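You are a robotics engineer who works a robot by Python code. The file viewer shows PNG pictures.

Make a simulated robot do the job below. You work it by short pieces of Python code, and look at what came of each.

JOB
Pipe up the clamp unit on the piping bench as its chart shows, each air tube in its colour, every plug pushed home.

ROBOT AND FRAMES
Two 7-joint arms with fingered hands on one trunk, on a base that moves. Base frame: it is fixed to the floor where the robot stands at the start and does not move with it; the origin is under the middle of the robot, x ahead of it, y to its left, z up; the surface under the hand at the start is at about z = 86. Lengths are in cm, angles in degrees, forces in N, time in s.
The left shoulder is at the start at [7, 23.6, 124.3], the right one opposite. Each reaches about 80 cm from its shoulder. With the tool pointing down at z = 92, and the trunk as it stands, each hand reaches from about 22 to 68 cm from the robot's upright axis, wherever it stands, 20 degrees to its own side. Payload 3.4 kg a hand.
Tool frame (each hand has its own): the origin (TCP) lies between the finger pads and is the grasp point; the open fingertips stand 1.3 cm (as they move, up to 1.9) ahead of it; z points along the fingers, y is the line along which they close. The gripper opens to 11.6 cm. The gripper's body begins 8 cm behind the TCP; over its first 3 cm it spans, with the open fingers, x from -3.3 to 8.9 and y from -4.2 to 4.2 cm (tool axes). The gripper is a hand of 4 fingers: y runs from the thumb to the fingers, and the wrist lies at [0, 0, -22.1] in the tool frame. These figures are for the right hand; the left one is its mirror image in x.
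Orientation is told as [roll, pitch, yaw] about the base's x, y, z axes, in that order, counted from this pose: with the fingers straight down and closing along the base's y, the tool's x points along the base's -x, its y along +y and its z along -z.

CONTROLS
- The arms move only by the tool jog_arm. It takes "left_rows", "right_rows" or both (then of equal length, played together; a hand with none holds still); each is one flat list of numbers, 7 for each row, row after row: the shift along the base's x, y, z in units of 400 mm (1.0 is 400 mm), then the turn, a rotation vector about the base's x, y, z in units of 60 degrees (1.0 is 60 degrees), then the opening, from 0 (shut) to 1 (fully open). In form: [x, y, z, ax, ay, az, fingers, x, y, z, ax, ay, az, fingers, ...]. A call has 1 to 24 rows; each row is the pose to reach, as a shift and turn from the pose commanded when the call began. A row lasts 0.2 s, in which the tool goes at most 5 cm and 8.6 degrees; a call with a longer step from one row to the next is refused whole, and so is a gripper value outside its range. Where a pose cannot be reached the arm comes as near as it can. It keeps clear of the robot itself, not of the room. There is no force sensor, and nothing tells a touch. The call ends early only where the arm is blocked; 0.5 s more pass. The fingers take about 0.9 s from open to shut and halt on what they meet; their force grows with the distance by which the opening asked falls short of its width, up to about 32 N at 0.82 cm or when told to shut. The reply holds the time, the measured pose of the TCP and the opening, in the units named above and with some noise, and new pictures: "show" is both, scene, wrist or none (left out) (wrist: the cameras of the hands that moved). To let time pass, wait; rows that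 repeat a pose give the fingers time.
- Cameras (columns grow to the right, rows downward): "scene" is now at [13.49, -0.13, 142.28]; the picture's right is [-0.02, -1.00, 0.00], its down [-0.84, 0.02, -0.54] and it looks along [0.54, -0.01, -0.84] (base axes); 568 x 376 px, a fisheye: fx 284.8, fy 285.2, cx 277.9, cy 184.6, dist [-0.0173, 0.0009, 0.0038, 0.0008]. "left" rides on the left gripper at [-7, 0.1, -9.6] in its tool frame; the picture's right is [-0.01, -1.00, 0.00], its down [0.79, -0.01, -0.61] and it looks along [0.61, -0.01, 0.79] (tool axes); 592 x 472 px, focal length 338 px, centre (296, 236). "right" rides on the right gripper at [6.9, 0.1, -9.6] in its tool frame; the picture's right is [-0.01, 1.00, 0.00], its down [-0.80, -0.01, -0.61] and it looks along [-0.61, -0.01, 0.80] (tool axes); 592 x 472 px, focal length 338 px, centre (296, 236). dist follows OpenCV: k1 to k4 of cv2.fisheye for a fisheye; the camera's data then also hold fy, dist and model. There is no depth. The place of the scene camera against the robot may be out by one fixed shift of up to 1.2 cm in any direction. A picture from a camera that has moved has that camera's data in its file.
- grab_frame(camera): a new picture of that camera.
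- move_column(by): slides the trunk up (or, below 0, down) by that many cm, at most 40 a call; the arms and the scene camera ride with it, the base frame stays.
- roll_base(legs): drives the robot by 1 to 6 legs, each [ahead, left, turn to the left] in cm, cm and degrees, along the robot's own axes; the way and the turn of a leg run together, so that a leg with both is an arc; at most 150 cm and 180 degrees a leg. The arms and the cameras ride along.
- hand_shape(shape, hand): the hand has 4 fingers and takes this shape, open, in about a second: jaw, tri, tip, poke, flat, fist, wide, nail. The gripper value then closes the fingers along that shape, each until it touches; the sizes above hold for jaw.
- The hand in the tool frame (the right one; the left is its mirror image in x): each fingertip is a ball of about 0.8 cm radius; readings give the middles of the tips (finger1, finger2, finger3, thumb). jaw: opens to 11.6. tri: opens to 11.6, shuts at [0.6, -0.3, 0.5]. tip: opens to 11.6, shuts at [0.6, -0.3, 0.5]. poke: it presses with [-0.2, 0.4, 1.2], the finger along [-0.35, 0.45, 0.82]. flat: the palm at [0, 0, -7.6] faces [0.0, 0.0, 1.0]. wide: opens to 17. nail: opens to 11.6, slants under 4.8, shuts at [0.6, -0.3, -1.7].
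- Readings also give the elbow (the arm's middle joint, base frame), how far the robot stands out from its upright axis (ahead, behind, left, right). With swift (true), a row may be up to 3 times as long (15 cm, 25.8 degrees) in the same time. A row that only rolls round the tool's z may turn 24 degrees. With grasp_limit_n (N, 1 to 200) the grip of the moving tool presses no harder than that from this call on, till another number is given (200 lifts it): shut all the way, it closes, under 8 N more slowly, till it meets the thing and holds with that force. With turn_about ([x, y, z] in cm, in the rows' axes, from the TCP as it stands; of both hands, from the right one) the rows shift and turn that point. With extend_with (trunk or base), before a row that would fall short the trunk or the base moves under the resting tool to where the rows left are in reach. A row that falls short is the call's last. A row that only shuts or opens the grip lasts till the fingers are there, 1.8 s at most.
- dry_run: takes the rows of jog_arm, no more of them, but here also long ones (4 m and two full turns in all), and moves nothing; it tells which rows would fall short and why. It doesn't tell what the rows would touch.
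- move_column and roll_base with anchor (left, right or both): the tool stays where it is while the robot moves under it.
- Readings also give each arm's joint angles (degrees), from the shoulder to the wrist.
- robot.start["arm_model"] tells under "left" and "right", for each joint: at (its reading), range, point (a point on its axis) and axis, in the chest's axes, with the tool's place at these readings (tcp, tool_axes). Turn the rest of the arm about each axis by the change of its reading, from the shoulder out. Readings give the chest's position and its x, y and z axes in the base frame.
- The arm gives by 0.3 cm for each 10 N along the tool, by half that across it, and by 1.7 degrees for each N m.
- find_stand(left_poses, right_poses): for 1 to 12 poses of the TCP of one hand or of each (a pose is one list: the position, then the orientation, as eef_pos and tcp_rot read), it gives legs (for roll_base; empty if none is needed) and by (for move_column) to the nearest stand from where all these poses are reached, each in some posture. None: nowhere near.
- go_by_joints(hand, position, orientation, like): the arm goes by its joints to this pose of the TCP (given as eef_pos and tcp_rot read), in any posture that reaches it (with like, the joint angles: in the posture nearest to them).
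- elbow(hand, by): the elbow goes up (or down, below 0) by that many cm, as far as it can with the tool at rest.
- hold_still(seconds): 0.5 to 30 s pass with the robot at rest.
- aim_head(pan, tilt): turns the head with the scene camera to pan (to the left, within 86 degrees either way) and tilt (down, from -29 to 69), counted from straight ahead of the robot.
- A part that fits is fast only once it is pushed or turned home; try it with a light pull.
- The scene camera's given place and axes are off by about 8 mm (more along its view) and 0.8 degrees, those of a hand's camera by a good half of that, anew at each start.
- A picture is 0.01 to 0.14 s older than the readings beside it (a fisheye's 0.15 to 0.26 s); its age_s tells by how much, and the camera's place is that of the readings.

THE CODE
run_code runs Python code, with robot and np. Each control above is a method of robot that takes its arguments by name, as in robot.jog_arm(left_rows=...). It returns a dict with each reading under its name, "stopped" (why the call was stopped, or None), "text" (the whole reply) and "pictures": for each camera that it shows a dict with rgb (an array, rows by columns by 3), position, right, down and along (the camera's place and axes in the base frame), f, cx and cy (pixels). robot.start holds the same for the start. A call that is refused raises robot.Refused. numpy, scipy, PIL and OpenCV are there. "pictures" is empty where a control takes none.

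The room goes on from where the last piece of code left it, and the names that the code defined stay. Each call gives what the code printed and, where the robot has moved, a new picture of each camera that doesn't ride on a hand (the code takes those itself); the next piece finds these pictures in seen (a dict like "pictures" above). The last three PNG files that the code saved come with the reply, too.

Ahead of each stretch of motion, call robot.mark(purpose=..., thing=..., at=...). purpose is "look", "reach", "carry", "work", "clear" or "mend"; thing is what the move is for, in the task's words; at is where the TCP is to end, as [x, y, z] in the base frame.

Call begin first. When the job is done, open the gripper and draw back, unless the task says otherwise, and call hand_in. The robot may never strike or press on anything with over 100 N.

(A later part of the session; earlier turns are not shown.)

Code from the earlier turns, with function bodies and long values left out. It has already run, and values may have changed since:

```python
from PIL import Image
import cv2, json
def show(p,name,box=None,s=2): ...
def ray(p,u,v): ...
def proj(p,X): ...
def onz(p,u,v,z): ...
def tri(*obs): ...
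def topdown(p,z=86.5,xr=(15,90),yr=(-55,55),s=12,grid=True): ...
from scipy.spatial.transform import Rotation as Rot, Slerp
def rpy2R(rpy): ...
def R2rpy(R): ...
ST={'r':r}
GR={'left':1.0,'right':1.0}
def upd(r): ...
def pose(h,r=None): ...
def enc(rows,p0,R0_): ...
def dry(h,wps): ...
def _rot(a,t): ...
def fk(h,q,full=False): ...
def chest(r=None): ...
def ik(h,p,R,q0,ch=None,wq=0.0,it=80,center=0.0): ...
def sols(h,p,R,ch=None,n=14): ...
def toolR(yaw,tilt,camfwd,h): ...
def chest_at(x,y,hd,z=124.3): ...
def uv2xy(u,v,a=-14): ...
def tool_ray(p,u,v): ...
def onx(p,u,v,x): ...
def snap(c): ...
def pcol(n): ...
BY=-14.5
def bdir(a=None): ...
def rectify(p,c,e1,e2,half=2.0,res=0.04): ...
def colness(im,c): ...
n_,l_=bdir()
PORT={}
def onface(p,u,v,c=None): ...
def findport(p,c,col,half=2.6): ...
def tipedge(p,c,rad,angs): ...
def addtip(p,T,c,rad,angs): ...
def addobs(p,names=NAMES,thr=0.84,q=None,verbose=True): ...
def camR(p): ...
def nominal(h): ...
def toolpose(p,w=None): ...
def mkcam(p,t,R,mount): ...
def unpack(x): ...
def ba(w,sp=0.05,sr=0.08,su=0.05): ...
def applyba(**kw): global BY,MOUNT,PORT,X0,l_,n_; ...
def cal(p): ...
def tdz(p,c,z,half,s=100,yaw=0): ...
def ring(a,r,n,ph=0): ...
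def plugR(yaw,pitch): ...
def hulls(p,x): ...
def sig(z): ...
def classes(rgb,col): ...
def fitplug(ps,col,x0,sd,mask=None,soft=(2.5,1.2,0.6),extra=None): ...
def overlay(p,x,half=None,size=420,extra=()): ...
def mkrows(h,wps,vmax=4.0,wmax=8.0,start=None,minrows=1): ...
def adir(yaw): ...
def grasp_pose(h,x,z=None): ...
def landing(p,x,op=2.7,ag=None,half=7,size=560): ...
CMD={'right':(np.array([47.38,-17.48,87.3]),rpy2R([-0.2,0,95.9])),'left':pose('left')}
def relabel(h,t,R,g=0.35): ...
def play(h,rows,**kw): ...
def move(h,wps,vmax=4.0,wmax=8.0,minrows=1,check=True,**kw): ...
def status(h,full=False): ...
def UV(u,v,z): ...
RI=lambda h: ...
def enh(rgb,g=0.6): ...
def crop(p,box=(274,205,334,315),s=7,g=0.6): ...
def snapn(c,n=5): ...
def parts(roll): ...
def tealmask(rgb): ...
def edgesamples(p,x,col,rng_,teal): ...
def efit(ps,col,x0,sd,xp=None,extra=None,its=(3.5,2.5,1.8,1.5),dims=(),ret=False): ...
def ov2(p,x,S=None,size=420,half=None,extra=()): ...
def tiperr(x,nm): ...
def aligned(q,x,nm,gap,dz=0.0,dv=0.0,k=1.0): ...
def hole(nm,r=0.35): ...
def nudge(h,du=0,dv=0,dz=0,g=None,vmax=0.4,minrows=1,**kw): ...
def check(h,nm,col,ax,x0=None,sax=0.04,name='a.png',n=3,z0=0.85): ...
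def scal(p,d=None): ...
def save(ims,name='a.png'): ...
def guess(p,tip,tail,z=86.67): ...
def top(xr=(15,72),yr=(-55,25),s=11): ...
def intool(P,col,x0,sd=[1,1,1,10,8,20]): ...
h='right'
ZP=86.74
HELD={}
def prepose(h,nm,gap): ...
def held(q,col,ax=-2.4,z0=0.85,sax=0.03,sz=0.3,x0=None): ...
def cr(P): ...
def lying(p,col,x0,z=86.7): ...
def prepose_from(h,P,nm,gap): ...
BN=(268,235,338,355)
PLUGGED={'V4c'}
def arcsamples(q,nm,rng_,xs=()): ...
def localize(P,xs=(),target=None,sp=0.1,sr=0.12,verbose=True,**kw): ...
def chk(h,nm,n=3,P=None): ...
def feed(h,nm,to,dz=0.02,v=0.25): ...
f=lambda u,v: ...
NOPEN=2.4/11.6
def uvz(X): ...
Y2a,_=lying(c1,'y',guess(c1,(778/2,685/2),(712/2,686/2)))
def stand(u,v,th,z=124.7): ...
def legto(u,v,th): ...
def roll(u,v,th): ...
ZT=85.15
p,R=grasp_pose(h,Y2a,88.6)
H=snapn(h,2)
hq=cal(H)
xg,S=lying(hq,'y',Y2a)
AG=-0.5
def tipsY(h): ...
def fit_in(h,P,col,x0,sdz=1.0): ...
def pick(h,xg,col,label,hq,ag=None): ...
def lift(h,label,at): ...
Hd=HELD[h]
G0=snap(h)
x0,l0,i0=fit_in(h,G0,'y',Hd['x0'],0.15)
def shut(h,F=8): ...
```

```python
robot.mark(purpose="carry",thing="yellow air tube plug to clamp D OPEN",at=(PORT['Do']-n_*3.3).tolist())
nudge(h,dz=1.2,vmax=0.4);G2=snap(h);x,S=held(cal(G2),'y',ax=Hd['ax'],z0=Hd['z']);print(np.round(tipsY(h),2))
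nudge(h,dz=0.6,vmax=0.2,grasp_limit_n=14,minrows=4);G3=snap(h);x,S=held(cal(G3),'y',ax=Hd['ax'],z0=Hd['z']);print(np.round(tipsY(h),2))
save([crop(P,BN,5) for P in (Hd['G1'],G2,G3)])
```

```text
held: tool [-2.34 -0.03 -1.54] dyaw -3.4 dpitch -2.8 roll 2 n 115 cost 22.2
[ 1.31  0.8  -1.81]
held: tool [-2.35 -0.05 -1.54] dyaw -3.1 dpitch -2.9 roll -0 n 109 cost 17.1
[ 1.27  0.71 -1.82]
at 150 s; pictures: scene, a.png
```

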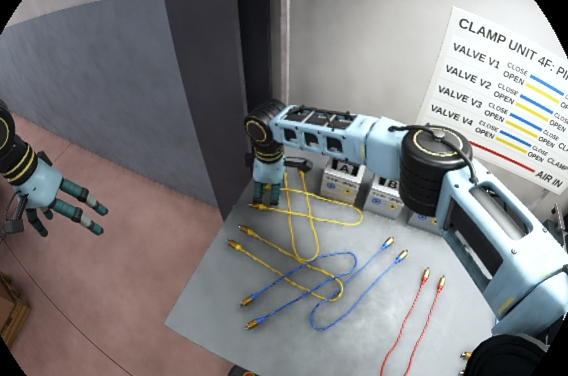

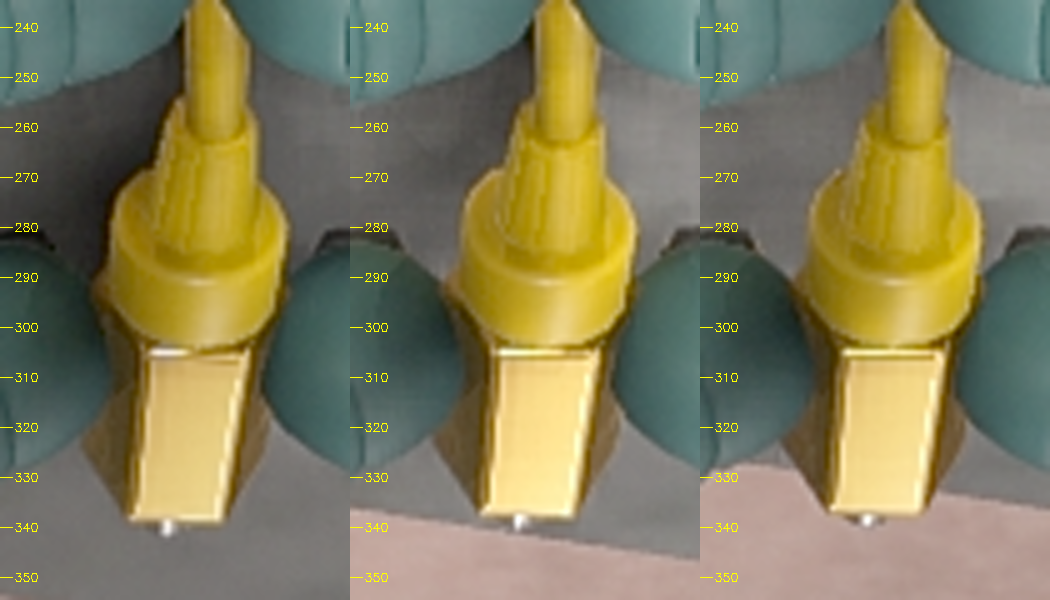

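```python
Hd.update(ax=-2.33,z=-1.55,roll=0,G2=G3)
move(h,[(UV(59,57.5,94),None,None),(UV(48,48,111),toolR(BY+70,0,False,h),None)],vmax=[2.5,4]);status(h,True)
roll(8,9,0);status(h,True)
save([cr(G3),cr(snap(h))],'b.png');Image.fromarray(top((15,90),(-45,55),9)).save('a.png')
```

```text
right t 152.3 pos [ 58.61  34.28 110.93] err(u,v,z) [-0.02  0.05 -0.07] roterr [-0.1 -0.4 -0.1] open 0.36 stop None
  tips [[1.87, 0.77, -1.78], [-1.92, 1.23, -1.81], [-1.89, -1.31, -1.83], [1.81, -0.65, -1.79]] q [103.7, 34.1, -88.2, 113.8, 103.8, -94.1, -49.3]
base [7.74 9.89] 0.8 stopped None chest z 124.51
right t 154.9 pos [ 46.09  -8.9  111.06] err(u,v,z) [-0.    0.05  0.  ] roterr [-0.1 -0.   0.1] open 0.36 stop None
  tips [[1.87, 0.77, -1.78], [-1.92, 1.23, -1.81], [-1.89, -1.31, -1.83], [1.81, -0.65, -1.79]] q [103.7, 34.1, -88.1, 113.7, 103.9, -94.2, -49.4]
at 155 s; pictures: scene, b.png, a.png
```

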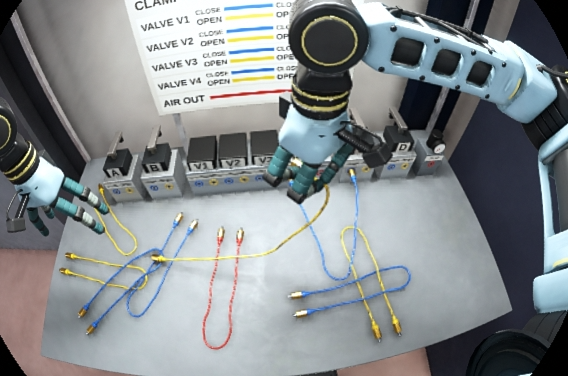

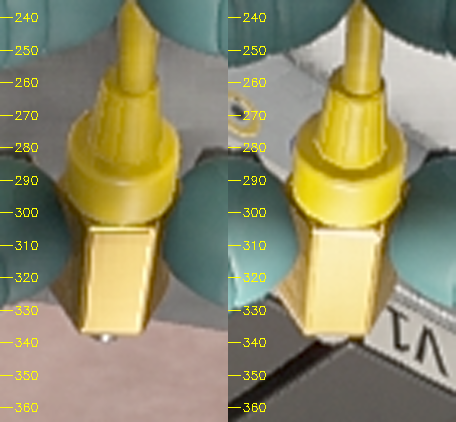

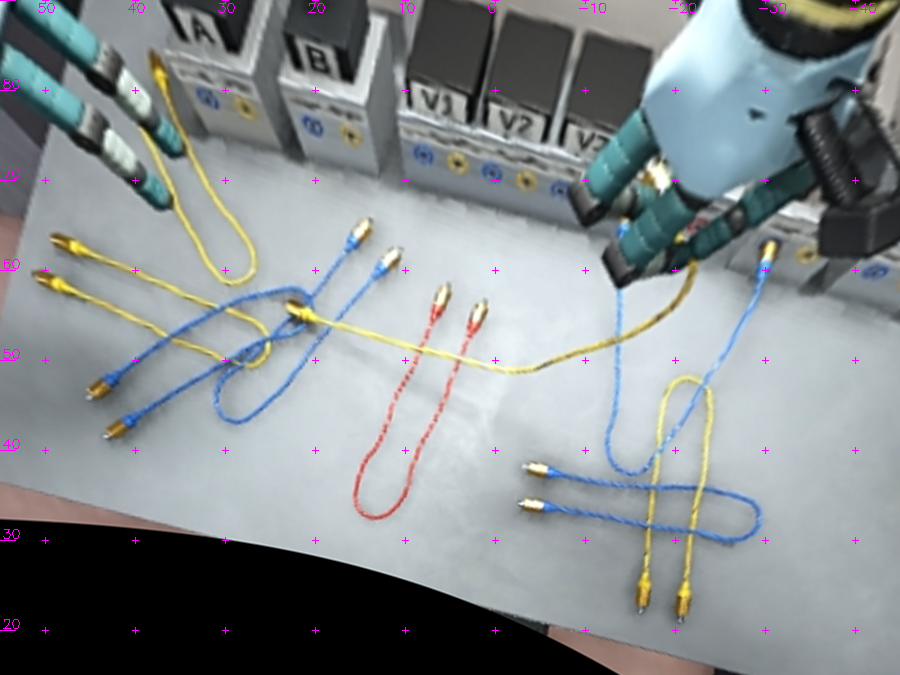

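```python
def aligned(q,x,nm,gap,dz=0.0,dv=0.0,roll=0.0):
    """tool pose that puts the nipple tip 'gap' before the port; roll>0 lifts the left fingers"""
    t,R=q['tcp'];Rp=plugR(x[3],x[4]);a=Rp[:,0];tip=x[:3]+a*2.0
    sg=1 if q['cam']=='right' else -1
    at=R.T@a;yt=np.array([0,sg*1.0,0]);yt-=at*(yt@at);yt/=np.linalg.norm(yt)
    yl=l_*np.cos(np.radians(roll))+np.array([0,0,1])*np.sin(np.radians(roll))
    Rn=np.stack([n_,yl,np.cross(n_,yl)],1)@np.stack([at,yt,np.cross(at,yt)],1).T
    return PORT[nm]-n_*gap+l_*dv+[0,0,dz]+Rn@(R.T@(t-tip)),Rn
def prepose_from(h,P,nm,gap,roll=0):
    q=cal(P);x,S=held(q,HELD[h]['col'],ax=HELD[h]['ax'],z0=HELD[h]['z']);return aligned(q,x,nm,gap,roll=roll)
p,R=prepose_from(h,G3,'Do',0.7)
move(h,[(UV(48,-24,110),toolR(BY+15,0,False,h),None),(p-n_*6+[0,0,5],R,None),(p-n_*2+[0,0,0.1],None,None),(p,None,None)],vmax=[4,4,3,1.0]);status(h,True)
im=chk(h,'Do');save([cr(G3),cr(HELD[h]['P']),im])
```

```text
held: tool [-2.33 -0.05 -1.55] dyaw -3.1 dpitch -3.1 roll -1 n 109 cost 17.5
right t 158.9 pos [ 50.77 -41.34  89.32] err(u,v,z) [-0.09 -0.14 -0.1 ] roterr [-0.3  0.  -0.1] open 0.36 stop None
  tips [[1.87, 0.77, -1.78], [-1.92, 1.23, -1.81], [-1.89, -1.31, -1.83], [1.81, -0.65, -1.79]] q [81.0, 61.1, -100.9, 83.8, 86.0, -67.9, -68.2]
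held: tool [-2.34 -0.04 -1.91] dyaw -2.4 dpitch 10.6 roll -22 n 106 cost 38.9
loc {'Dc': 32, 'Do': 47} shift uvz [0.12 0.05 0.01] rms 0.24
  tip-port u,v,z,yaw,pitch [-0.82 -0.08  0.67  0.65 13.74]  true-cmd [-0.04 -0.12 -0.16]
at 159 s; pictures: scene, a.png
```

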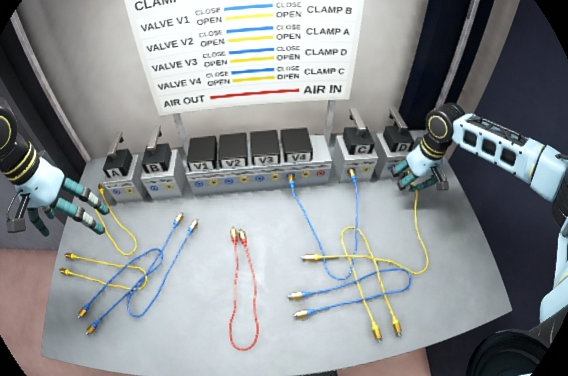

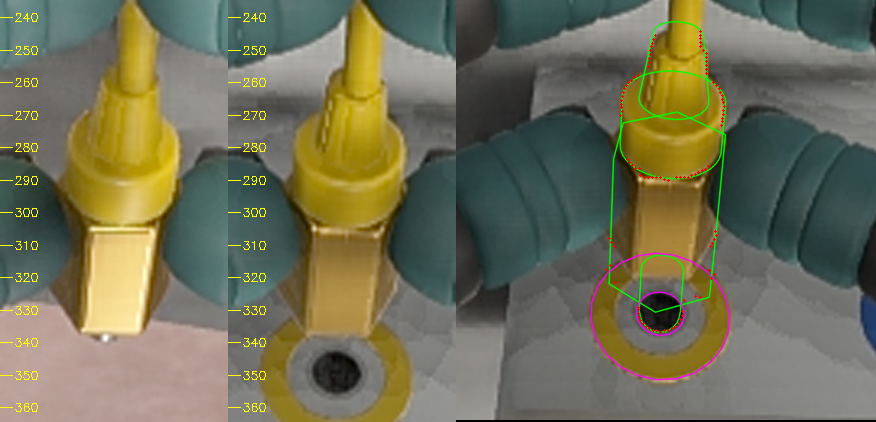

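```python
_es=edgesamples
NONIP=[False]
def edgesamples(p,x,col,rng_,teal):
    S=_es(p,x,col,rng_,teal);return [s for s in S if s[0]!='nip'] if NONIP[0] else S
def to_tool(q,x):
    t,R=q['tcp'];return R.T@(x[:3]-t),R.T@plugR(x[3],x[4])@Rot.from_euler('x',x[5],degrees=True).as_matrix()
def from_tool(q,T):
    t,R=q['tcp'];e=Rot.from_matrix(R@T[1]).as_euler('ZYX',degrees=True);return np.r_[t+R@T[0],e[0],-e[1],e[2]]
def track(h,q):
    Hd=HELD[h];t,R=q['tcp'];sg=1 if h=='right' else -1;x0=from_tool(q,Hd['T']);NONIP[0]=True
    ex=lambda xx:np.array([(sg*(R.T@(xx[:3]-t))[0]-Hd['ax'])/0.015])
    x,info,SS=efit([q],Hd['col'],x0,[.5,.5,.5,5,3,10],extra=ex,its=(2.5,1.8,1.3),ret=True);NONIP[0]=False
    T=to_tool(q,x);a=T[1][:,0];T0=Hd['T'];a0=T0[1][:,0]
    print('  in hand',T[0],'moved',T[0]-T0[0],'yaw %.1f pitch %.1f (was %.1f %.1f) droll %.0f'%(np.degrees(sg*a[1]),-np.degrees(a[2]),np.degrees(sg*a0[1]),-np.degrees(a0[2]),x[5]-x0[5]),'n',info['n'],'cost',info['cost'])
    return x,SS[0]
def setT(h,P):
    Hd=HELD[h];q=cal(P);NONIP[0]=True;x,S=held(q,Hd['col'],ax=Hd['ax'],z0=Hd['z']);NONIP[0]=False;Hd['T']=to_tool(q,x);return x,S
def chk(h,nm,n=3,P=None):
    Hd=HELD[h];P=P or snapn(h,n);q0=cal(P)
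    x,S=track(h,q0);q=localize(P,[x],nm);x=from_tool(q,to_tool(q0,x));d=q['tcp'][0]-CMD[h][0]
    print('  tip-port u,v,z,yaw,pitch',tiperr(x,nm),' true-cmd',np.array([d@n_,d@l_,d[2]]))
    Hd.update(P=P,q=q,x=x,S=S);return ov2(q,x,S,size=420,half=70,extra=[hole(nm),hole(nm,1.02)])
setT(h,G3)
im=chk(h,'Do',P=HELD[h]['P']);save([im])
```

```text
held: tool [-2.33 -0.05 -1.56] dyaw -3.0 dpitch -2.7 roll -2 n 104 cost 14.3
  in hand [-2.34 -0.07 -1.54] moved [-0.   -0.02  0.02] yaw -2.9 pitch -4.5 (was -3.0 -2.7) droll 1 n 94 cost 22.0
loc {'Dc': 32, 'Do': 61} shift uvz [ 0.16  0.05 -0.01] rms 0.26
  tip-port u,v,z,yaw,pitch [-0.7  -0.12 -0.23  0.11 -1.38]  true-cmd [-0.   -0.11 -0.18]
at 159 s; pictures: a.png
```

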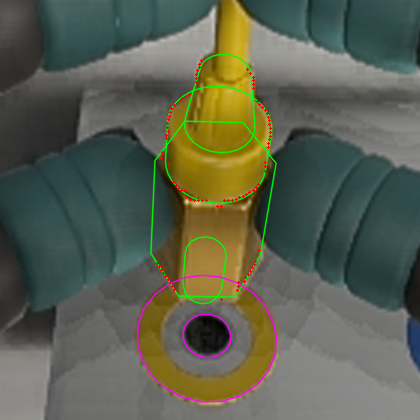

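```python
def chk(h,nm,n=3,P=None):
    Hd=HELD[h];P=P or snapn(h,n);q0=cal(P)
    x,S=track(h,q0);q=localize(P,[x],nm);x=from_tool(q,to_tool(q0,x));d=q['tcp'][0]-CMD[h][0];xr=from_tool(q,Hd['T'])
    e=tiperr(x,nm);er=tiperr(xr,nm);Hd['e']=np.array([er[0],e[1],er[2]])
    print('  tip-port u,v,z,yaw,pitch',e,'rigid',er[:3],' true-cmd',np.array([d@n_,d@l_,d[2]]))
    Hd.update(Pp=Hd.get('P',Hd.get('G2')),P=P,q=q,x=x,S=S);im=ov2(q,x,S,size=420,half=70,extra=[hole(nm),hole(nm,1.02)])
    save([cr(Hd['Pp']),cr(P),im]);return im
def feed(h,nm,to,dz=-0.03,v=0.25):
    e=HELD[h]['e'];c=CMD[h][0]-l_*e[1]+[0,0,dz-e[2]]
    wp=[(c+n_*(to-e[0]),None,None)];vm=[v]
    if e[0]<-0.3: wp=[(c+n_*(-0.25-e[0]),None,None)]+wp;vm=[0.3,v]
    move(h,wp,vmax=vm,check=False);status(h)
chk(h,'Do',P=HELD[h]['P'])
robot.mark(purpose="work",thing="yellow air tube plug into clamp D OPEN",at=(CMD[h][0]+n_*1.8).tolist())
feed(h,'Do',0.3);chk(h,'Do');
```

```text
in hand [-2.34 -0.07 -1.54] moved [-0.   -0.02  0.02] yaw -2.9 pitch -4.5 (was -3.0 -2.7) droll 1 n 94 cost 22.0
loc {'Dc': 32, 'Do': 61} shift uvz [ 0.16  0.05 -0.01] rms 0.26
  tip-port u,v,z,yaw,pitch [-0.7  -0.12 -0.23  0.11 -1.38] rigid [-0.71 -0.11 -0.15]  true-cmd [-0.   -0.11 -0.18]
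right t 160.7 pos [ 51.72 -41.61  89.41] err(u,v,z) [-0.11 -0.28 -0.13] roterr [-0.3 -0.2 -0. ] open 0.36 stop None
  in hand [-2.33 -0.05 -1.62] moved [ 0.   -0.01 -0.06] yaw -2.4 pitch -3.4 (was -3.0 -2.7) droll 1 n 96 cost 24.6
loc {'Co': 24, 'Do': 36} shift uvz [0.1  0.05 0.  ] rms 0.25
  tip-port u,v,z,yaw,pitch [ 0.25 -0.01  0.05  0.6  -0.1 ] rigid [ 0.26 -0.03  0.02]  true-cmd [-0.04 -0.15 -0.14]
at 161 s; pictures: scene, a.png
```

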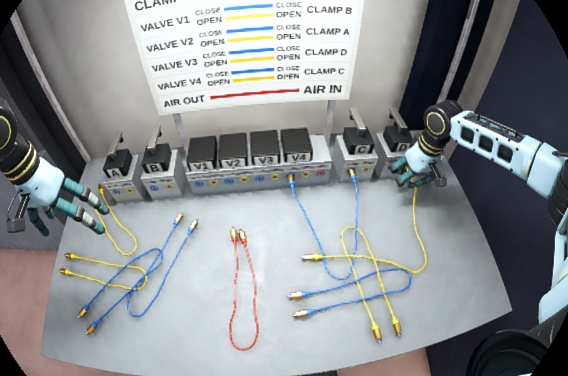

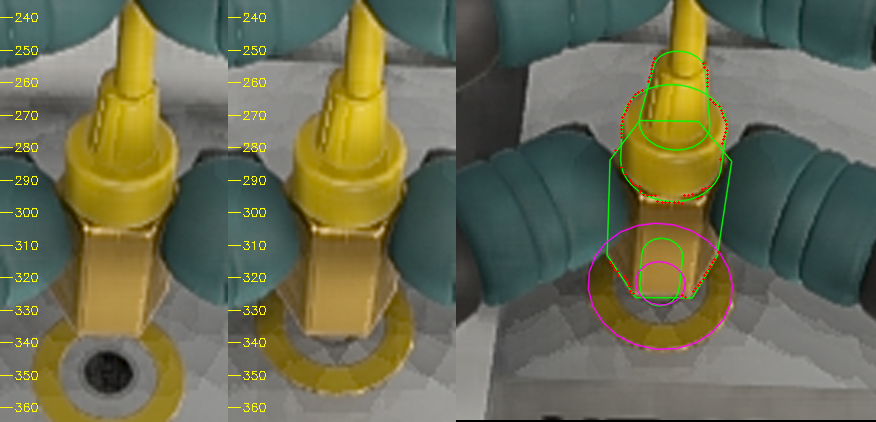

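```python
nudge(h,0.65,0.02,-0.02,vmax=0.2);status(h);chk(h,'Do');print(np.round(tipsY(h),2))
```

```text
right t 162.2 pos [ 52.23 -41.58  89.41] err(u,v,z) [-0.27 -0.14 -0.11] roterr [-0.2 -0.1 -0.2] open 0.36 stop None
  in hand [-2.33 -0.05 -1.52] moved [ 0.   -0.    0.04] yaw -2.6 pitch -7.4 (was -3.0 -2.7) droll 1 n 94 cost 23.1
loc {'Co': 26, 'Do': 24} shift uvz [ 0.09 -0.01 -0.01] rms 0.3
  tip-port u,v,z,yaw,pitch [ 0.69  0.05 -0.17  0.27 -4.28] rigid [0.7  0.04 0.03]  true-cmd [-0.26 -0.1  -0.1 ]
[ 1.27  0.71 -1.82]
at 162 s; pictures: scene, a.png
```

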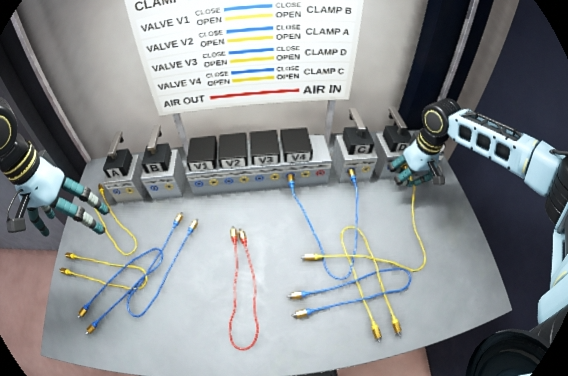

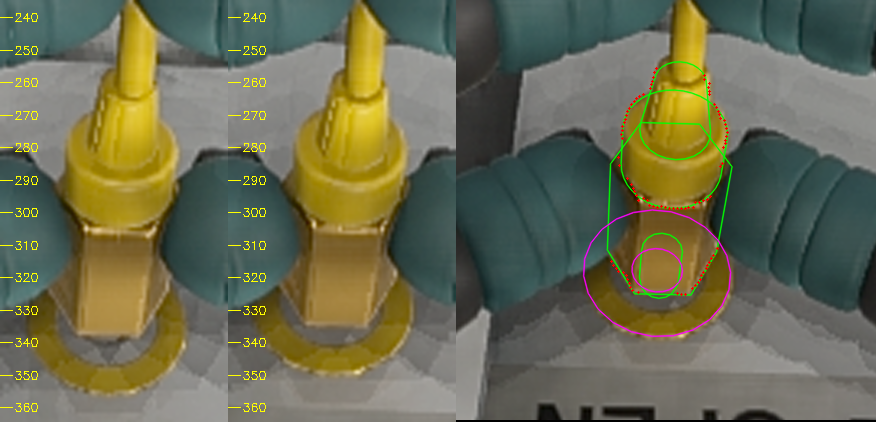

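```python
move(h,[(CMD[h][0]+n_*0.05-[0,0,0.11]-l_*0.03,None,None),(CMD[h][0]+n_*0.52-[0,0,0.11]-l_*0.03,None,None)],vmax=0.14,check=False);status(h);chk(h,'Do');print(np.round(tipsY(h),2))
```

```text
right t 164.0 pos [ 52.67 -41.74  89.31] err(u,v,z) [-0.33 -0.15 -0.1 ] roterr [-0.2 -0.3 -0.2] open 0.36 stop None
  in hand [-2.33 -0.05 -1.53] moved [ 0.   -0.    0.03] yaw -3.1 pitch -4.8 (was -3.0 -2.7) droll 5 n 95 cost 20.9
loc {'Co': 29, 'Do': 15} shift uvz [0.13 0.05 0.01] rms 0.3
  tip-port u,v,z,yaw,pitch [ 1.16  0.06 -0.2  -0.24 -1.45] rigid [ 1.16  0.07 -0.09]  true-cmd [-0.31 -0.05 -0.13]
[ 1.27  0.71 -1.82]
at 164 s; pictures: scene, a.png
```

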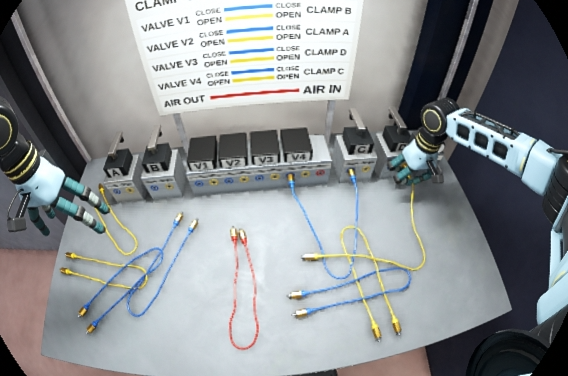

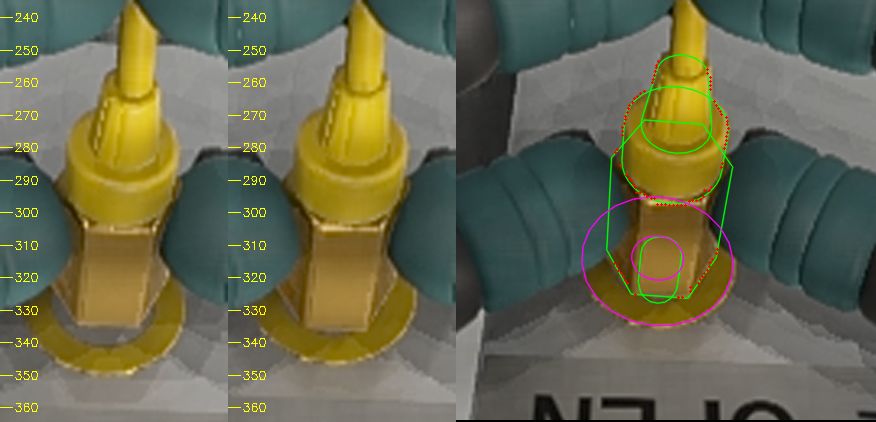

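```python
def pull(h,nm):
    e0=HELD[h]['e'][0];nudge(h,-0.56,0,0,vmax=0.25);chk(h,nm);ok=HELD[h]['e'][0]>e0-0.17 and HELD[h]['e'][0]>0.93;print('  pull test',ok);return ok
def release(h,nm,label,op=2.3):
    PLUGGED.add(nm);robot.mark(purpose="clear",thing=label,at=(CMD[h][0]+[0,0,3]-n_*1).tolist())
    c=CMD[h][0]+n_*0.15
    move(h,[(c,None,op/11.6)],minrows=3,check=False)
    return [(c+[0,0,2.6]-n_*0.4,None,NOPEN)]
def scenefind(uv_tip,uv_tail):
    S=scal(snapn('scene',3));return guess(S,uv_tip,uv_tail)
if pull(h,'Do'):
    xb=scenefind((301,258),(323,257));print(xb,uvz(xb[:3]),xb[3]-BY)
    wp=release(h,'Do','yellow air tube plug in clamp D OPEN')
    p,R=grasp_pose(h,xb,88.8);move(h,wp,vmax=1.3)
    robot.mark(purpose="reach",thing="yellow air tube, other plug",at=grasp_pose(h,xb,ZT)[0].tolist())
    move(h,[(UV(52,-21,95),toolR(BY+12,0,False,h),None),(p+[0,0,3],R,None),(p,R,None)],vmax=[4,4,2]);status(h)
    H=snapn(h,2);hq=cal(H);xg,S=lying(hq,'y',xb)
    save([landing(hq,xg,2.4,-0.5,size=420),ov2(hq,xg,S),cv2.resize(H['rgb'],(527,420))],'b.png')
```

```text
in hand [-2.33 -0.05 -1.56] moved [-0.   -0.01 -0.  ] yaw -3.2 pitch -4.6 (was -3.0 -2.7) droll 3 n 92 cost 25.0
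loc {'Co': 27, 'Do': 15} shift uvz [ 0.03 -0.07 -0.04] rms 0.26
  tip-port u,v,z,yaw,pitch [ 1.08  0.04 -0.13 -0.24 -1.38] rigid [ 1.08  0.06 -0.07]  true-cmd [ 0.17 -0.06 -0.09]
  pull test True
[ 44.36 -10.71  86.67  70.78   0.     0.  ] [45.62  0.92 86.67] 85.49691549729036
right t 172.1 pos [ 43.53 -12.91  88.71] err(u,v,z) [-0.05  0.05 -0.09] roterr [-0.  -0.1 -0.2] open 2.38 stop None
lying [ 44.7  -10.32  86.7   69.29  -2.55  -0.5 ] 138 22.6
at 172 s; pictures: scene, a.png, b.png
```

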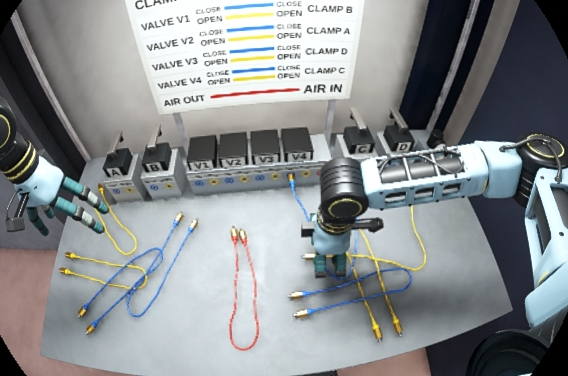

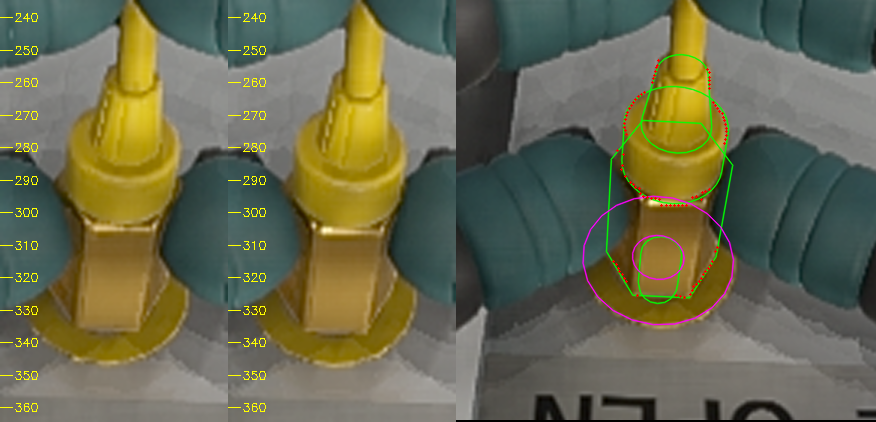

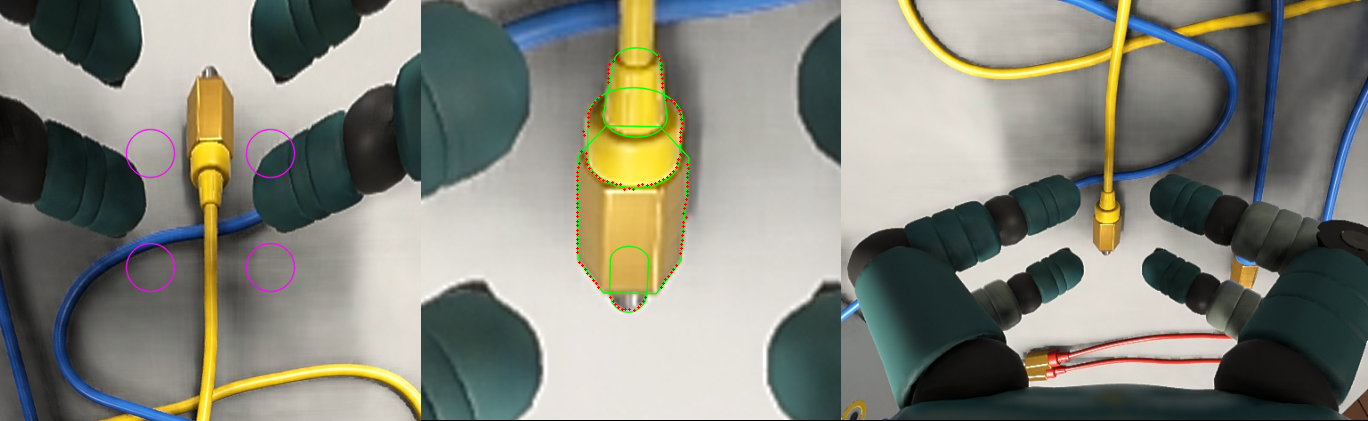

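```python
ZT=84.87
def lift(h,label,at):
    Hd=HELD[h];robot.mark(purpose="carry",thing=label,at=list(map(float,at)))
    nudge(h,dz=1.2,vmax=0.4)
    G2=snap(h);x,S=setT(h,G2);Hd.update(G2=G2,roll=x[5]);d=Hd['T'][0][2]-tipsY(h)[2];print('  lifted: tips',np.round(tipsY(h),2),'d %.2f'%d)
    save([cr(Hd['G0']),cr(Hd['G1']),cr(G2),ov2(cal(G2),x,S,half=70)]);return d
if pick(h,xg,'y','yellow air tube, other plug',hq): d=lift(h,'yellow air tube plug to valve V3 OPEN',PORT['V3o']-n_*3.3)
```

```text
right t 173.6 pos [ 43.87 -12.61  85.22] err(u,v,z) [ 0.03 -0.03  0.35] roterr [ 0.2 -0.3  0.4] open 2.42 stop None
  landed: plug in tool [-2.37  0.12 -1.57] roll -1 tips [ 2.    2.04 -1.81]
  shut: plug in tool [-2.27 -0.02 -1.7 ] roll 7 tips [ 1.28  0.8  -1.82] open 0.44
held: tool [-2.32 -0.01 -1.66] dyaw -1.6 dpitch -4.4 roll 6 n 114 cost 21.5
  lifted: tips [ 1.28  0.8  -1.82] d 0.15
at 177 s; pictures: scene, a.png
```

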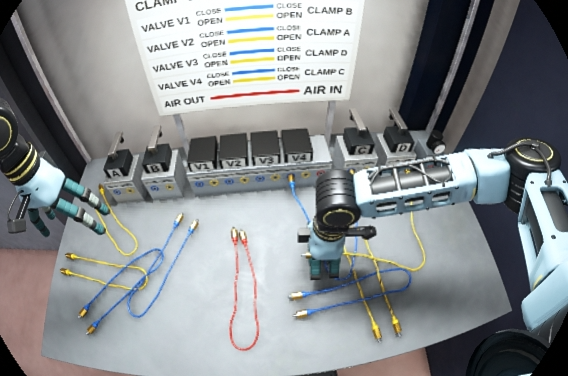

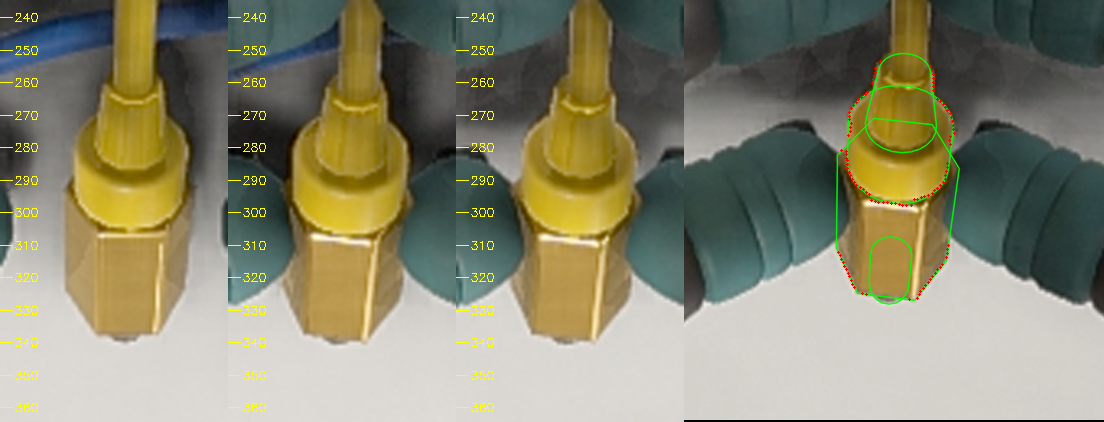

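```python
def carry(h,nm,roll,via=None,gap=0.7):
    Hd=HELD[h];q=cal(Hd['G2']);p,R=aligned(q,from_tool(q,Hd['T']),nm,gap,dz=-0.03,roll=roll);c=CMD[h][0]
    wp=[(c+[0,0,3.5],None,None)]+(via or [])+[(p-n_*4.5+[0,0,1.2],R,None),(p-n_*1.6+[0,0,0.1],None,None),(p,None,None)]
    move(h,wp,vmax=[2]+[4]*len(via or [])+[4,2,1.0],grasp_limit_n=14);status(h);Hd.pop('P',None);chk(h,nm)
carry(h,'V3o',-8);show(HELD[h]['P'],'b.png',(100,170,520,442),2)
```

```text
right t 180.5 pos [59.38 -9.24 89.22] err(u,v,z) [ 0.02 -0.06 -0.03] roterr [-0.2 -0.2  0.2] open 0.39 stop None
  in hand [-2.33 -0.02 -1.68] moved [-0.01 -0.01 -0.02] yaw -2.3 pitch -4.3 (was -1.6 -4.4) droll -1 n 105 cost 19.2
loc {'V2c': 27, 'V3c': 47, 'V3o': 53, 'IN': 23} shift uvz [ 0.02  0.03 -0.05] rms 0.26
  tip-port u,v,z,yaw,pitch [-0.69 -0.03  0.   -0.38  0.49] rigid [-0.69  0.   -0.03]  true-cmd [ 0.02 -0.03 -0.02]
at 182 s; pictures: scene, a.png, b.png
```

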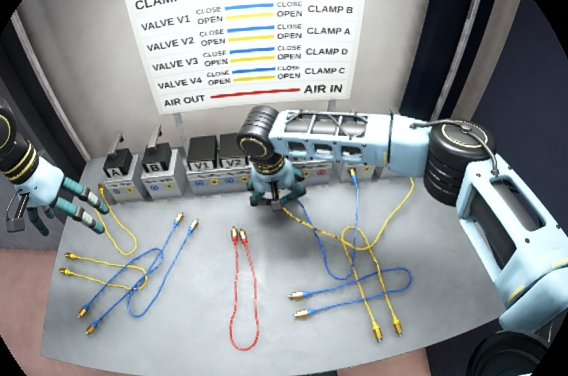

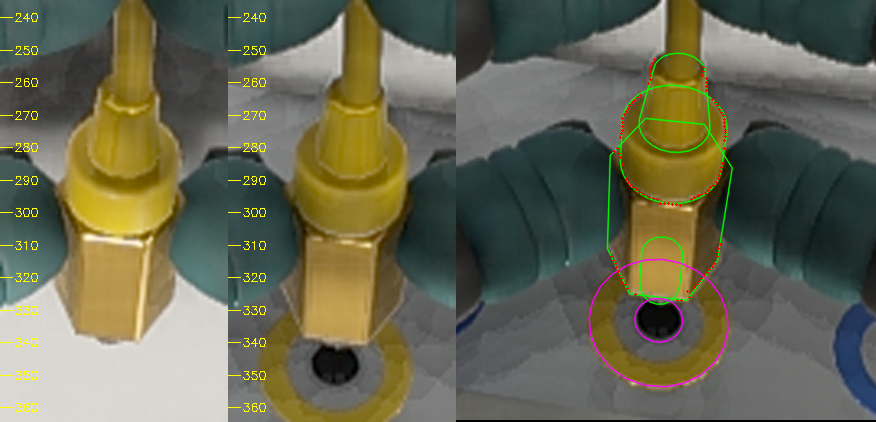

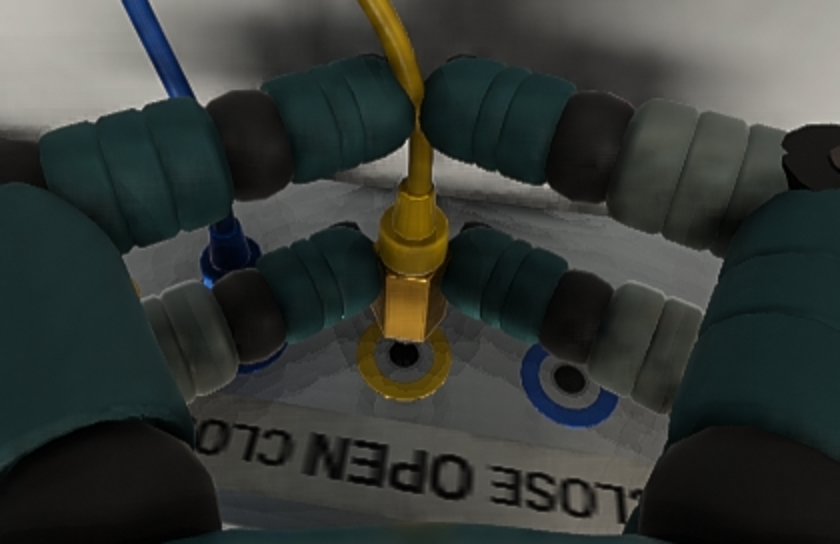

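```python
def insert(h,nm,label,dz=-0.08):
    Hd=HELD[h];robot.mark(purpose="work",thing=label,at=(CMD[h][0]+n_*(1.1-Hd['e'][0])).tolist())
    lag0=(Hd['q']['tcp'][0]-CMD[h][0])@n_
    feed(h,nm,0.35,dz=dz);chk(h,nm)
    T=to_tool(Hd['q'],Hd['x']);lag=(Hd['q']['tcp'][0]-CMD[h][0])@n_
    dp=np.degrees(T[1][2,0]-Hd['T'][1][2,0]);dy=np.degrees(T[1][1,0]-Hd['T'][1][1,0])
    if abs(dp)>4.5 or abs(dy)>3.5 or lag-lag0<-0.22 or np.abs(T[0]-Hd['T'][0]).max()>0.15: print('  HOLD: check entry',round(dp,1),round(dy,1),round(lag-lag0,2));return False
    return push(h,nm,dz)
def push(h,nm,dz=-0.08,to=1.47):
    Hd=HELD[h];e=Hd['e'];c=CMD[h][0]-l_*e[1]*0.7+[0,0,(dz-e[2])*0.8];lag=min(0,(Hd['q']['tcp'][0]-CMD[h][0])@n_)
    move(h,[(c+n_*0.2,None,None),(c+n_*(to-e[0]+lag*0.5),None,None)],vmax=0.18,check=False);status(h);chk(h,nm)
    if Hd['e'][0]<1.0: print('  NOT home yet');return False
    im=cr(Hd['P']);return pull(h,nm)
ok=insert(h,'V3o','yellow air tube plug into valve V3 OPEN')
```

```text
right t 183.7 pos [60.25 -9.45 89.05] err(u,v,z) [-0.13 -0.07 -0.15] roterr [-0.2 -0.2  0.2] open 0.39 stop None
  in hand [-2.33 -0.01 -1.72] moved [-0.01 -0.   -0.05] yaw -1.9 pitch -4.6 (was -1.6 -4.4) droll 1 n 109 cost 24.1
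loc {'V2c': 22, 'V3c': 33, 'V3o': 30, 'IN': 38} shift uvz [0.11 0.   0.05] rms 0.23
  tip-port u,v,z,yaw,pitch [ 0.25 -0.   -0.08 -0.06  0.05] rigid [ 0.25  0.01 -0.13]  true-cmd [-0.09 -0.05 -0.06]
right t 185.8 pos [61.23 -9.66 89.32] err(u,v,z) [-0.31 -0.03  0.08] roterr [-0.3 -0.5  0.4] open 0.39 stop None
  in hand [-2.32  0.   -1.62] moved [-0.    0.01  0.05] yaw -2.0 pitch -4.8 (was -1.6 -4.4) droll 2 n 105 cost 20.0
loc {'V2c': 26, 'IN': 48} shift uvz [ 0.06 -0.04 -0.05] rms 0.2
  tip-port u,v,z,yaw,pitch [ 1.21 -0.   -0.09 -0.09  0.19] rigid [ 1.2   0.01 -0.03]  true-cmd [-0.3  -0.05 -0.03]
  in hand [-2.32  0.   -1.68] moved [-0.    0.01 -0.02] yaw -1.7 pitch -4.5 (was -1.6 -4.4) droll 2 n 104 cost 22.9
loc {'V2c': 26, 'IN': 46} shift uvz [0.05 0.06 0.04] rms 0.19
  tip-port u,v,z,yaw,pitch [ 1.14  0.   -0.05  0.18  0.25] rigid [ 1.13 -0.01 -0.06]  true-cmd [ 0.18 -0.07 -0.04]
  pull test True
at 187 s; pictures: scene, a.png
```

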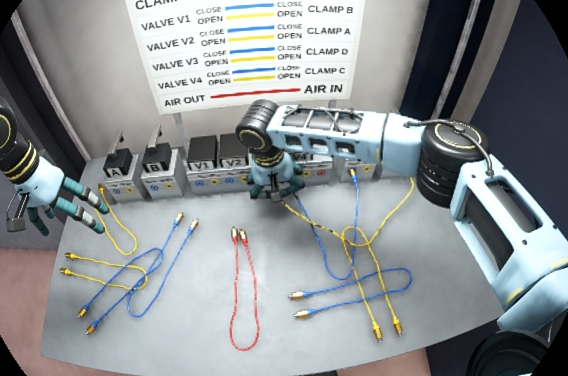

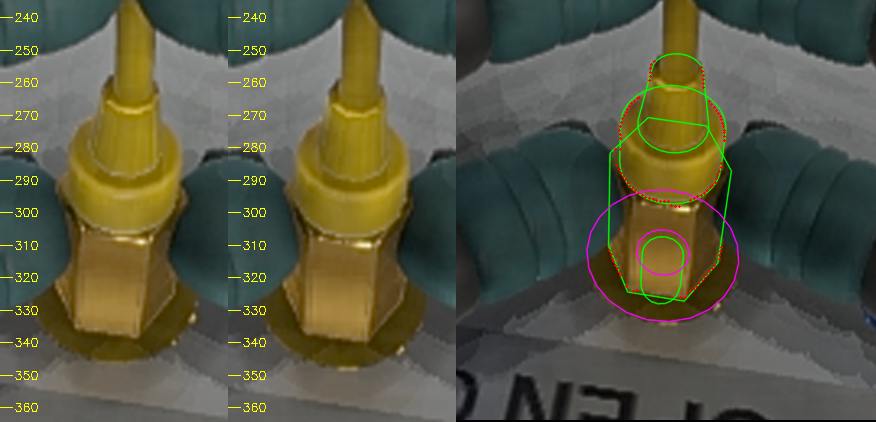

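```python
def goto_hover(h,xb,col,label,via=None,op=None,z=88.8):
    p,R=grasp_pose(h,xb,z);robot.mark(purpose="reach",thing=label,at=grasp_pose(h,xb,ZT)[0].tolist())
    via=via or [];move(h,via+[(p+[0,0,3],R,op),(p,R,op)],vmax=[4]*len(via)+[4,2]);status(h)
    H=snapn(h,2);hq=cal(H);xg,S=lying(hq,col,xb)
    save([landing(hq,xg,GR[h]*11.6,-0.5,size=420),ov2(hq,xg,S),cv2.resize(H['rgb'],(527,420))],'b.png');return hq,xg
xb=scenefind((288,296),(310,294));xb2=scenefind((292,315),(314,311));print(xb,xb2)
move(h,release(h,'V3o','yellow air tube plug in valve V3 OPEN'),vmax=1.3)
hq,xg=goto_hover(h,xb,'b','blue air tube plug',via=[(UV(54,6,94),toolR(BY+12,0,False,h),None)],op=2.1/11.6)
```

```text
[37.68 -5.02 86.67 73.74  0.    0.  ] [33.86 -4.36 86.67 78.73  0.    0.  ]
right t 193.1 pos [37.01 -7.29 88.79] err(u,v,z) [-0.01  0.03 -0.01] roterr [0.2 0.  0.2] open 2.16 stop None
lying [37.85 -4.63 86.68 78.1  -0.72  4.75] 140 18.8
at 193 s; pictures: scene, b.png
```

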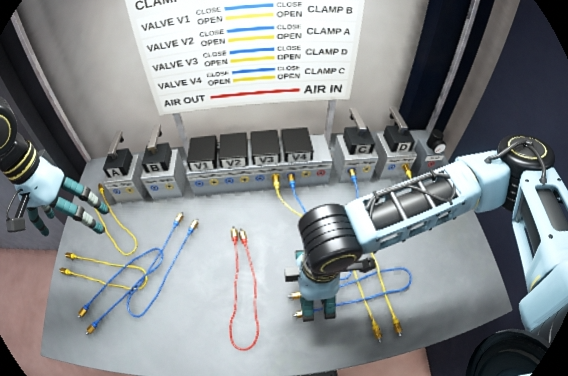

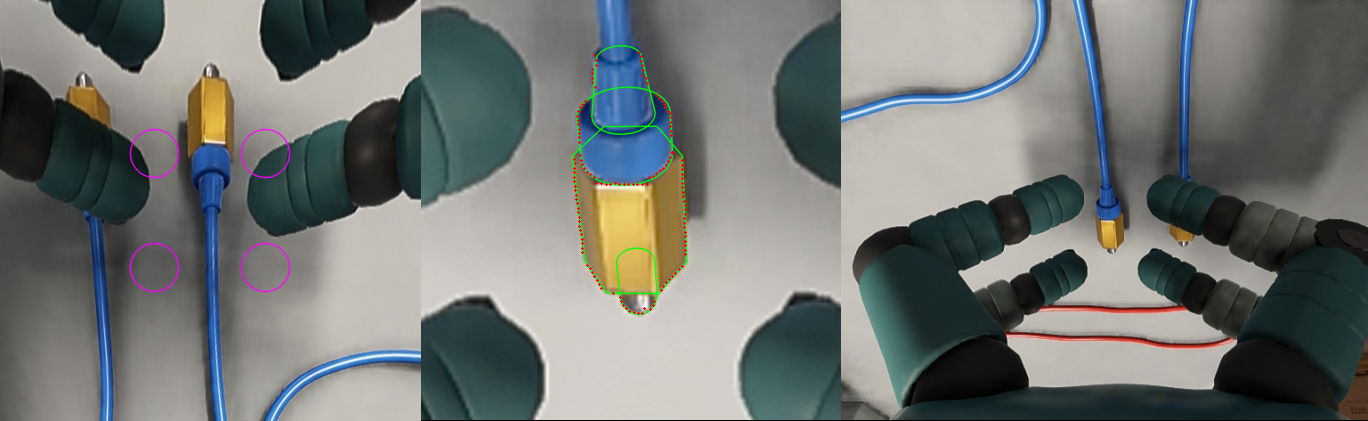

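```python
def shifted(x,dl): y=np.array(x,float);y[:3]+=adir(x[3]+90)*dl;return y
if pick(h,shifted(xg,-0.15),'b','blue air tube plug',hq): d=lift(h,'blue air tube plug to clamp D CLOSE',PORT['Dc']-n_*3.3)
```

```text
right t 194.9 pos [37.47 -6.94 85.04] err(u,v,z) [-0.05  0.06  0.17] roterr [ 0.4  0.2 -0. ] open 2.17 stop None
  landed: plug in tool [-2.32  0.12 -1.53] roll 8 tips [ 1.69  1.83 -1.88]
  shut: plug in tool [-2.29  0.01 -1.67] roll 8 tips [ 1.3   0.69 -1.88] open 0.3
held: tool [-2.3   0.06 -1.54] dyaw -0.9 dpitch -2.6 roll 1 n 107 cost 20.3
  lifted: tips [ 1.3   0.69 -1.84] d 0.29
at 198 s; pictures: scene, a.png
```

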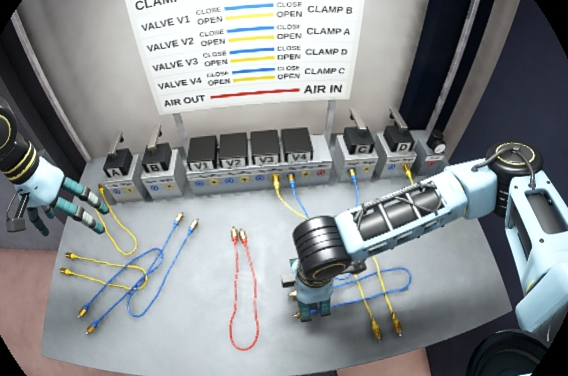

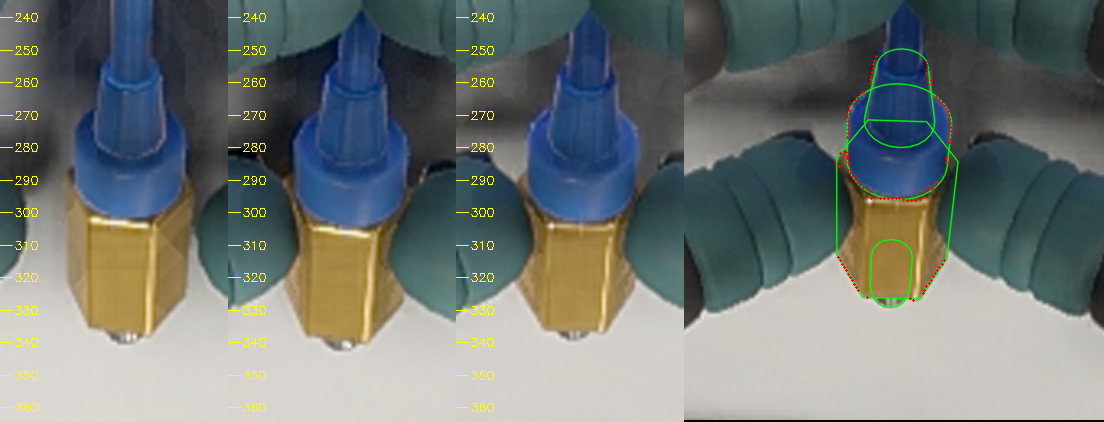

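```python
carry(h,'Dc',-5,via=[(UV(43,-9,96),toolR(BY+45,0,False,h),None)]);Image.fromarray(top((12,72),(-55,25),11)).save('b.png')
```

```text
right t 202.6 pos [ 51.88 -37.59  89.37] err(u,v,z) [ 0.02 -0.04 -0.06] roterr [-0.3 -0.1 -0. ] open 0.24 stop None
  in hand [-2.31  0.07 -1.58] moved [-0.01  0.01 -0.03] yaw -0.1 pitch -2.9 (was -0.9 -2.6) droll 2 n 92 cost 21.0
loc {'Dc': 58, 'OUT': 80} shift uvz [ 0.04 -0.05 -0.05] rms 0.25
  tip-port u,v,z,yaw,pitch [-0.65 -0.06 -0.11  0.84 -0.3 ] rigid [-0.66 -0.1  -0.12]  true-cmd [ 0.05 -0.11 -0.1 ]
at 203 s; pictures: scene, a.png, b.png
```

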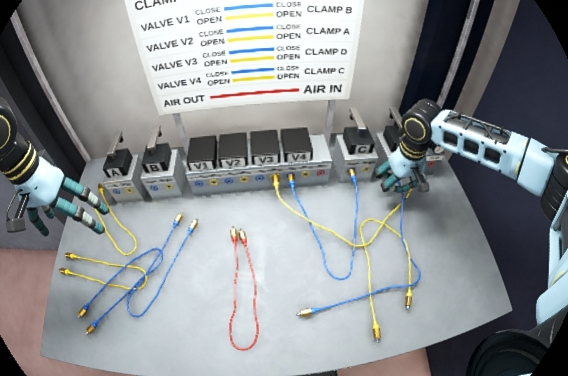

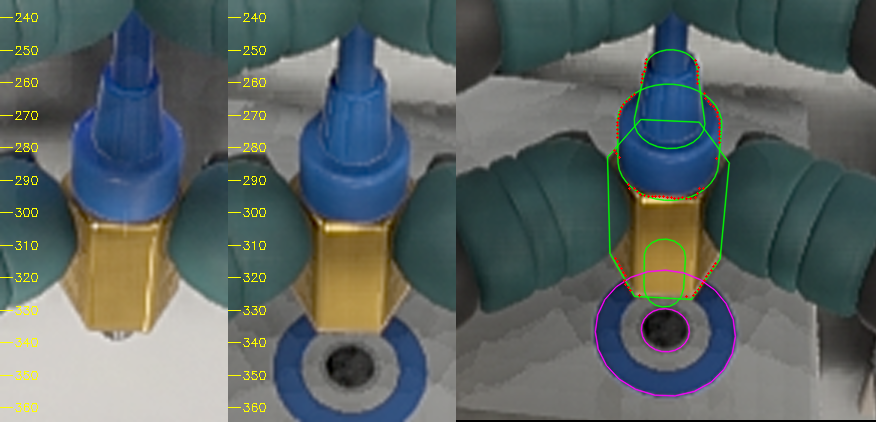

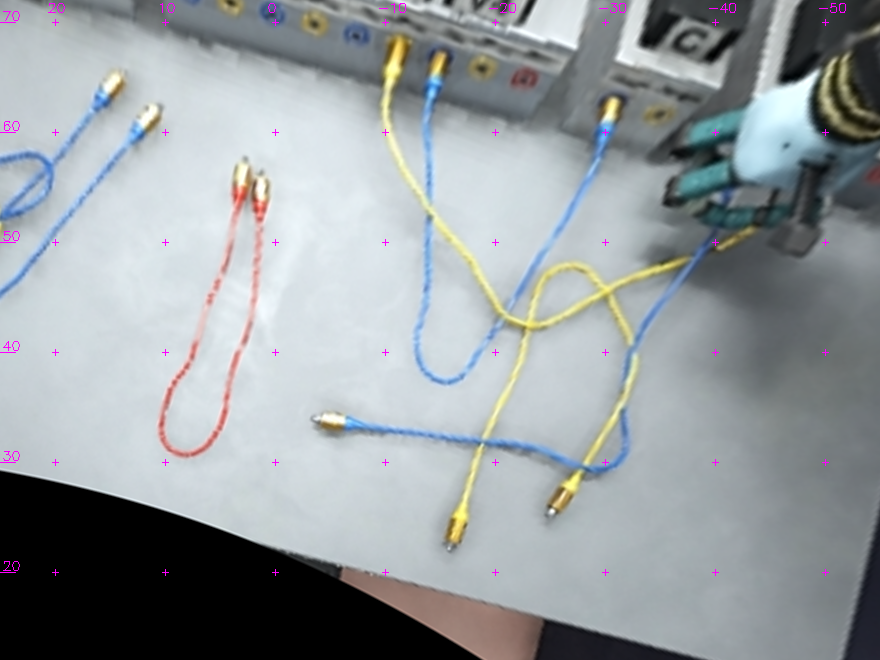

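```python
ok=insert(h,'Dc','blue air tube plug into clamp D CLOSE')
```

```text
right t 203.8 pos [ 52.7  -37.87  89.33] err(u,v,z) [-0.13 -0.16 -0.14] roterr [-0.3 -0.1 -0. ] open 0.24 stop None
  in hand [-2.31  0.07 -1.58] moved [-0.    0.01 -0.04] yaw 0.1 pitch -4.0 (was -0.9 -2.6) droll 0 n 91 cost 19.0
loc {'Dc': 41, 'OUT': 70} shift uvz [ 0.09 -0.03 -0.02] rms 0.22
  tip-port u,v,z,yaw,pitch [ 0.27 -0.   -0.07  0.89 -1.39] rigid [ 0.27 -0.05 -0.06]  true-cmd [-0.03 -0.12 -0.08]
right t 205.9 pos [ 53.66 -38.    89.46] err(u,v,z) [-0.35 -0.05  0.  ] roterr [-0.4 -0.2 -0. ] open 0.24 stop None
  in hand [-2.3   0.1  -1.47] moved [-0.    0.04  0.08] yaw 1.2 pitch -5.3 (was -0.9 -2.6) droll 2 n 92 cost 17.7
loc {'OUT': 51} shift uvz [ 0.03 -0.02  0.03] rms 0.27
  tip-port u,v,z,yaw,pitch [ 1.15  0.13 -0.15  1.88 -2.59] rigid [1.15 0.03 0.04]  true-cmd [-0.33 -0.04  0.02]
  in hand [-2.31  0.09 -1.53] moved [-0.01  0.03  0.01] yaw 0.7 pitch -4.7 (was -0.9 -2.6) droll 2 n 91 cost 18.4
loc {'Dc': 15, 'OUT': 52} shift uvz [ 0.15 -0.04  0.07] rms 0.23
  tip-port u,v,z,yaw,pitch [ 1.13  0.04 -0.14  1.51 -1.96] rigid [ 1.12 -0.04 -0.05]  true-cmd [ 0.2  -0.12 -0.06]
  pull test True
at 207 s; pictures: scene, a.png
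```

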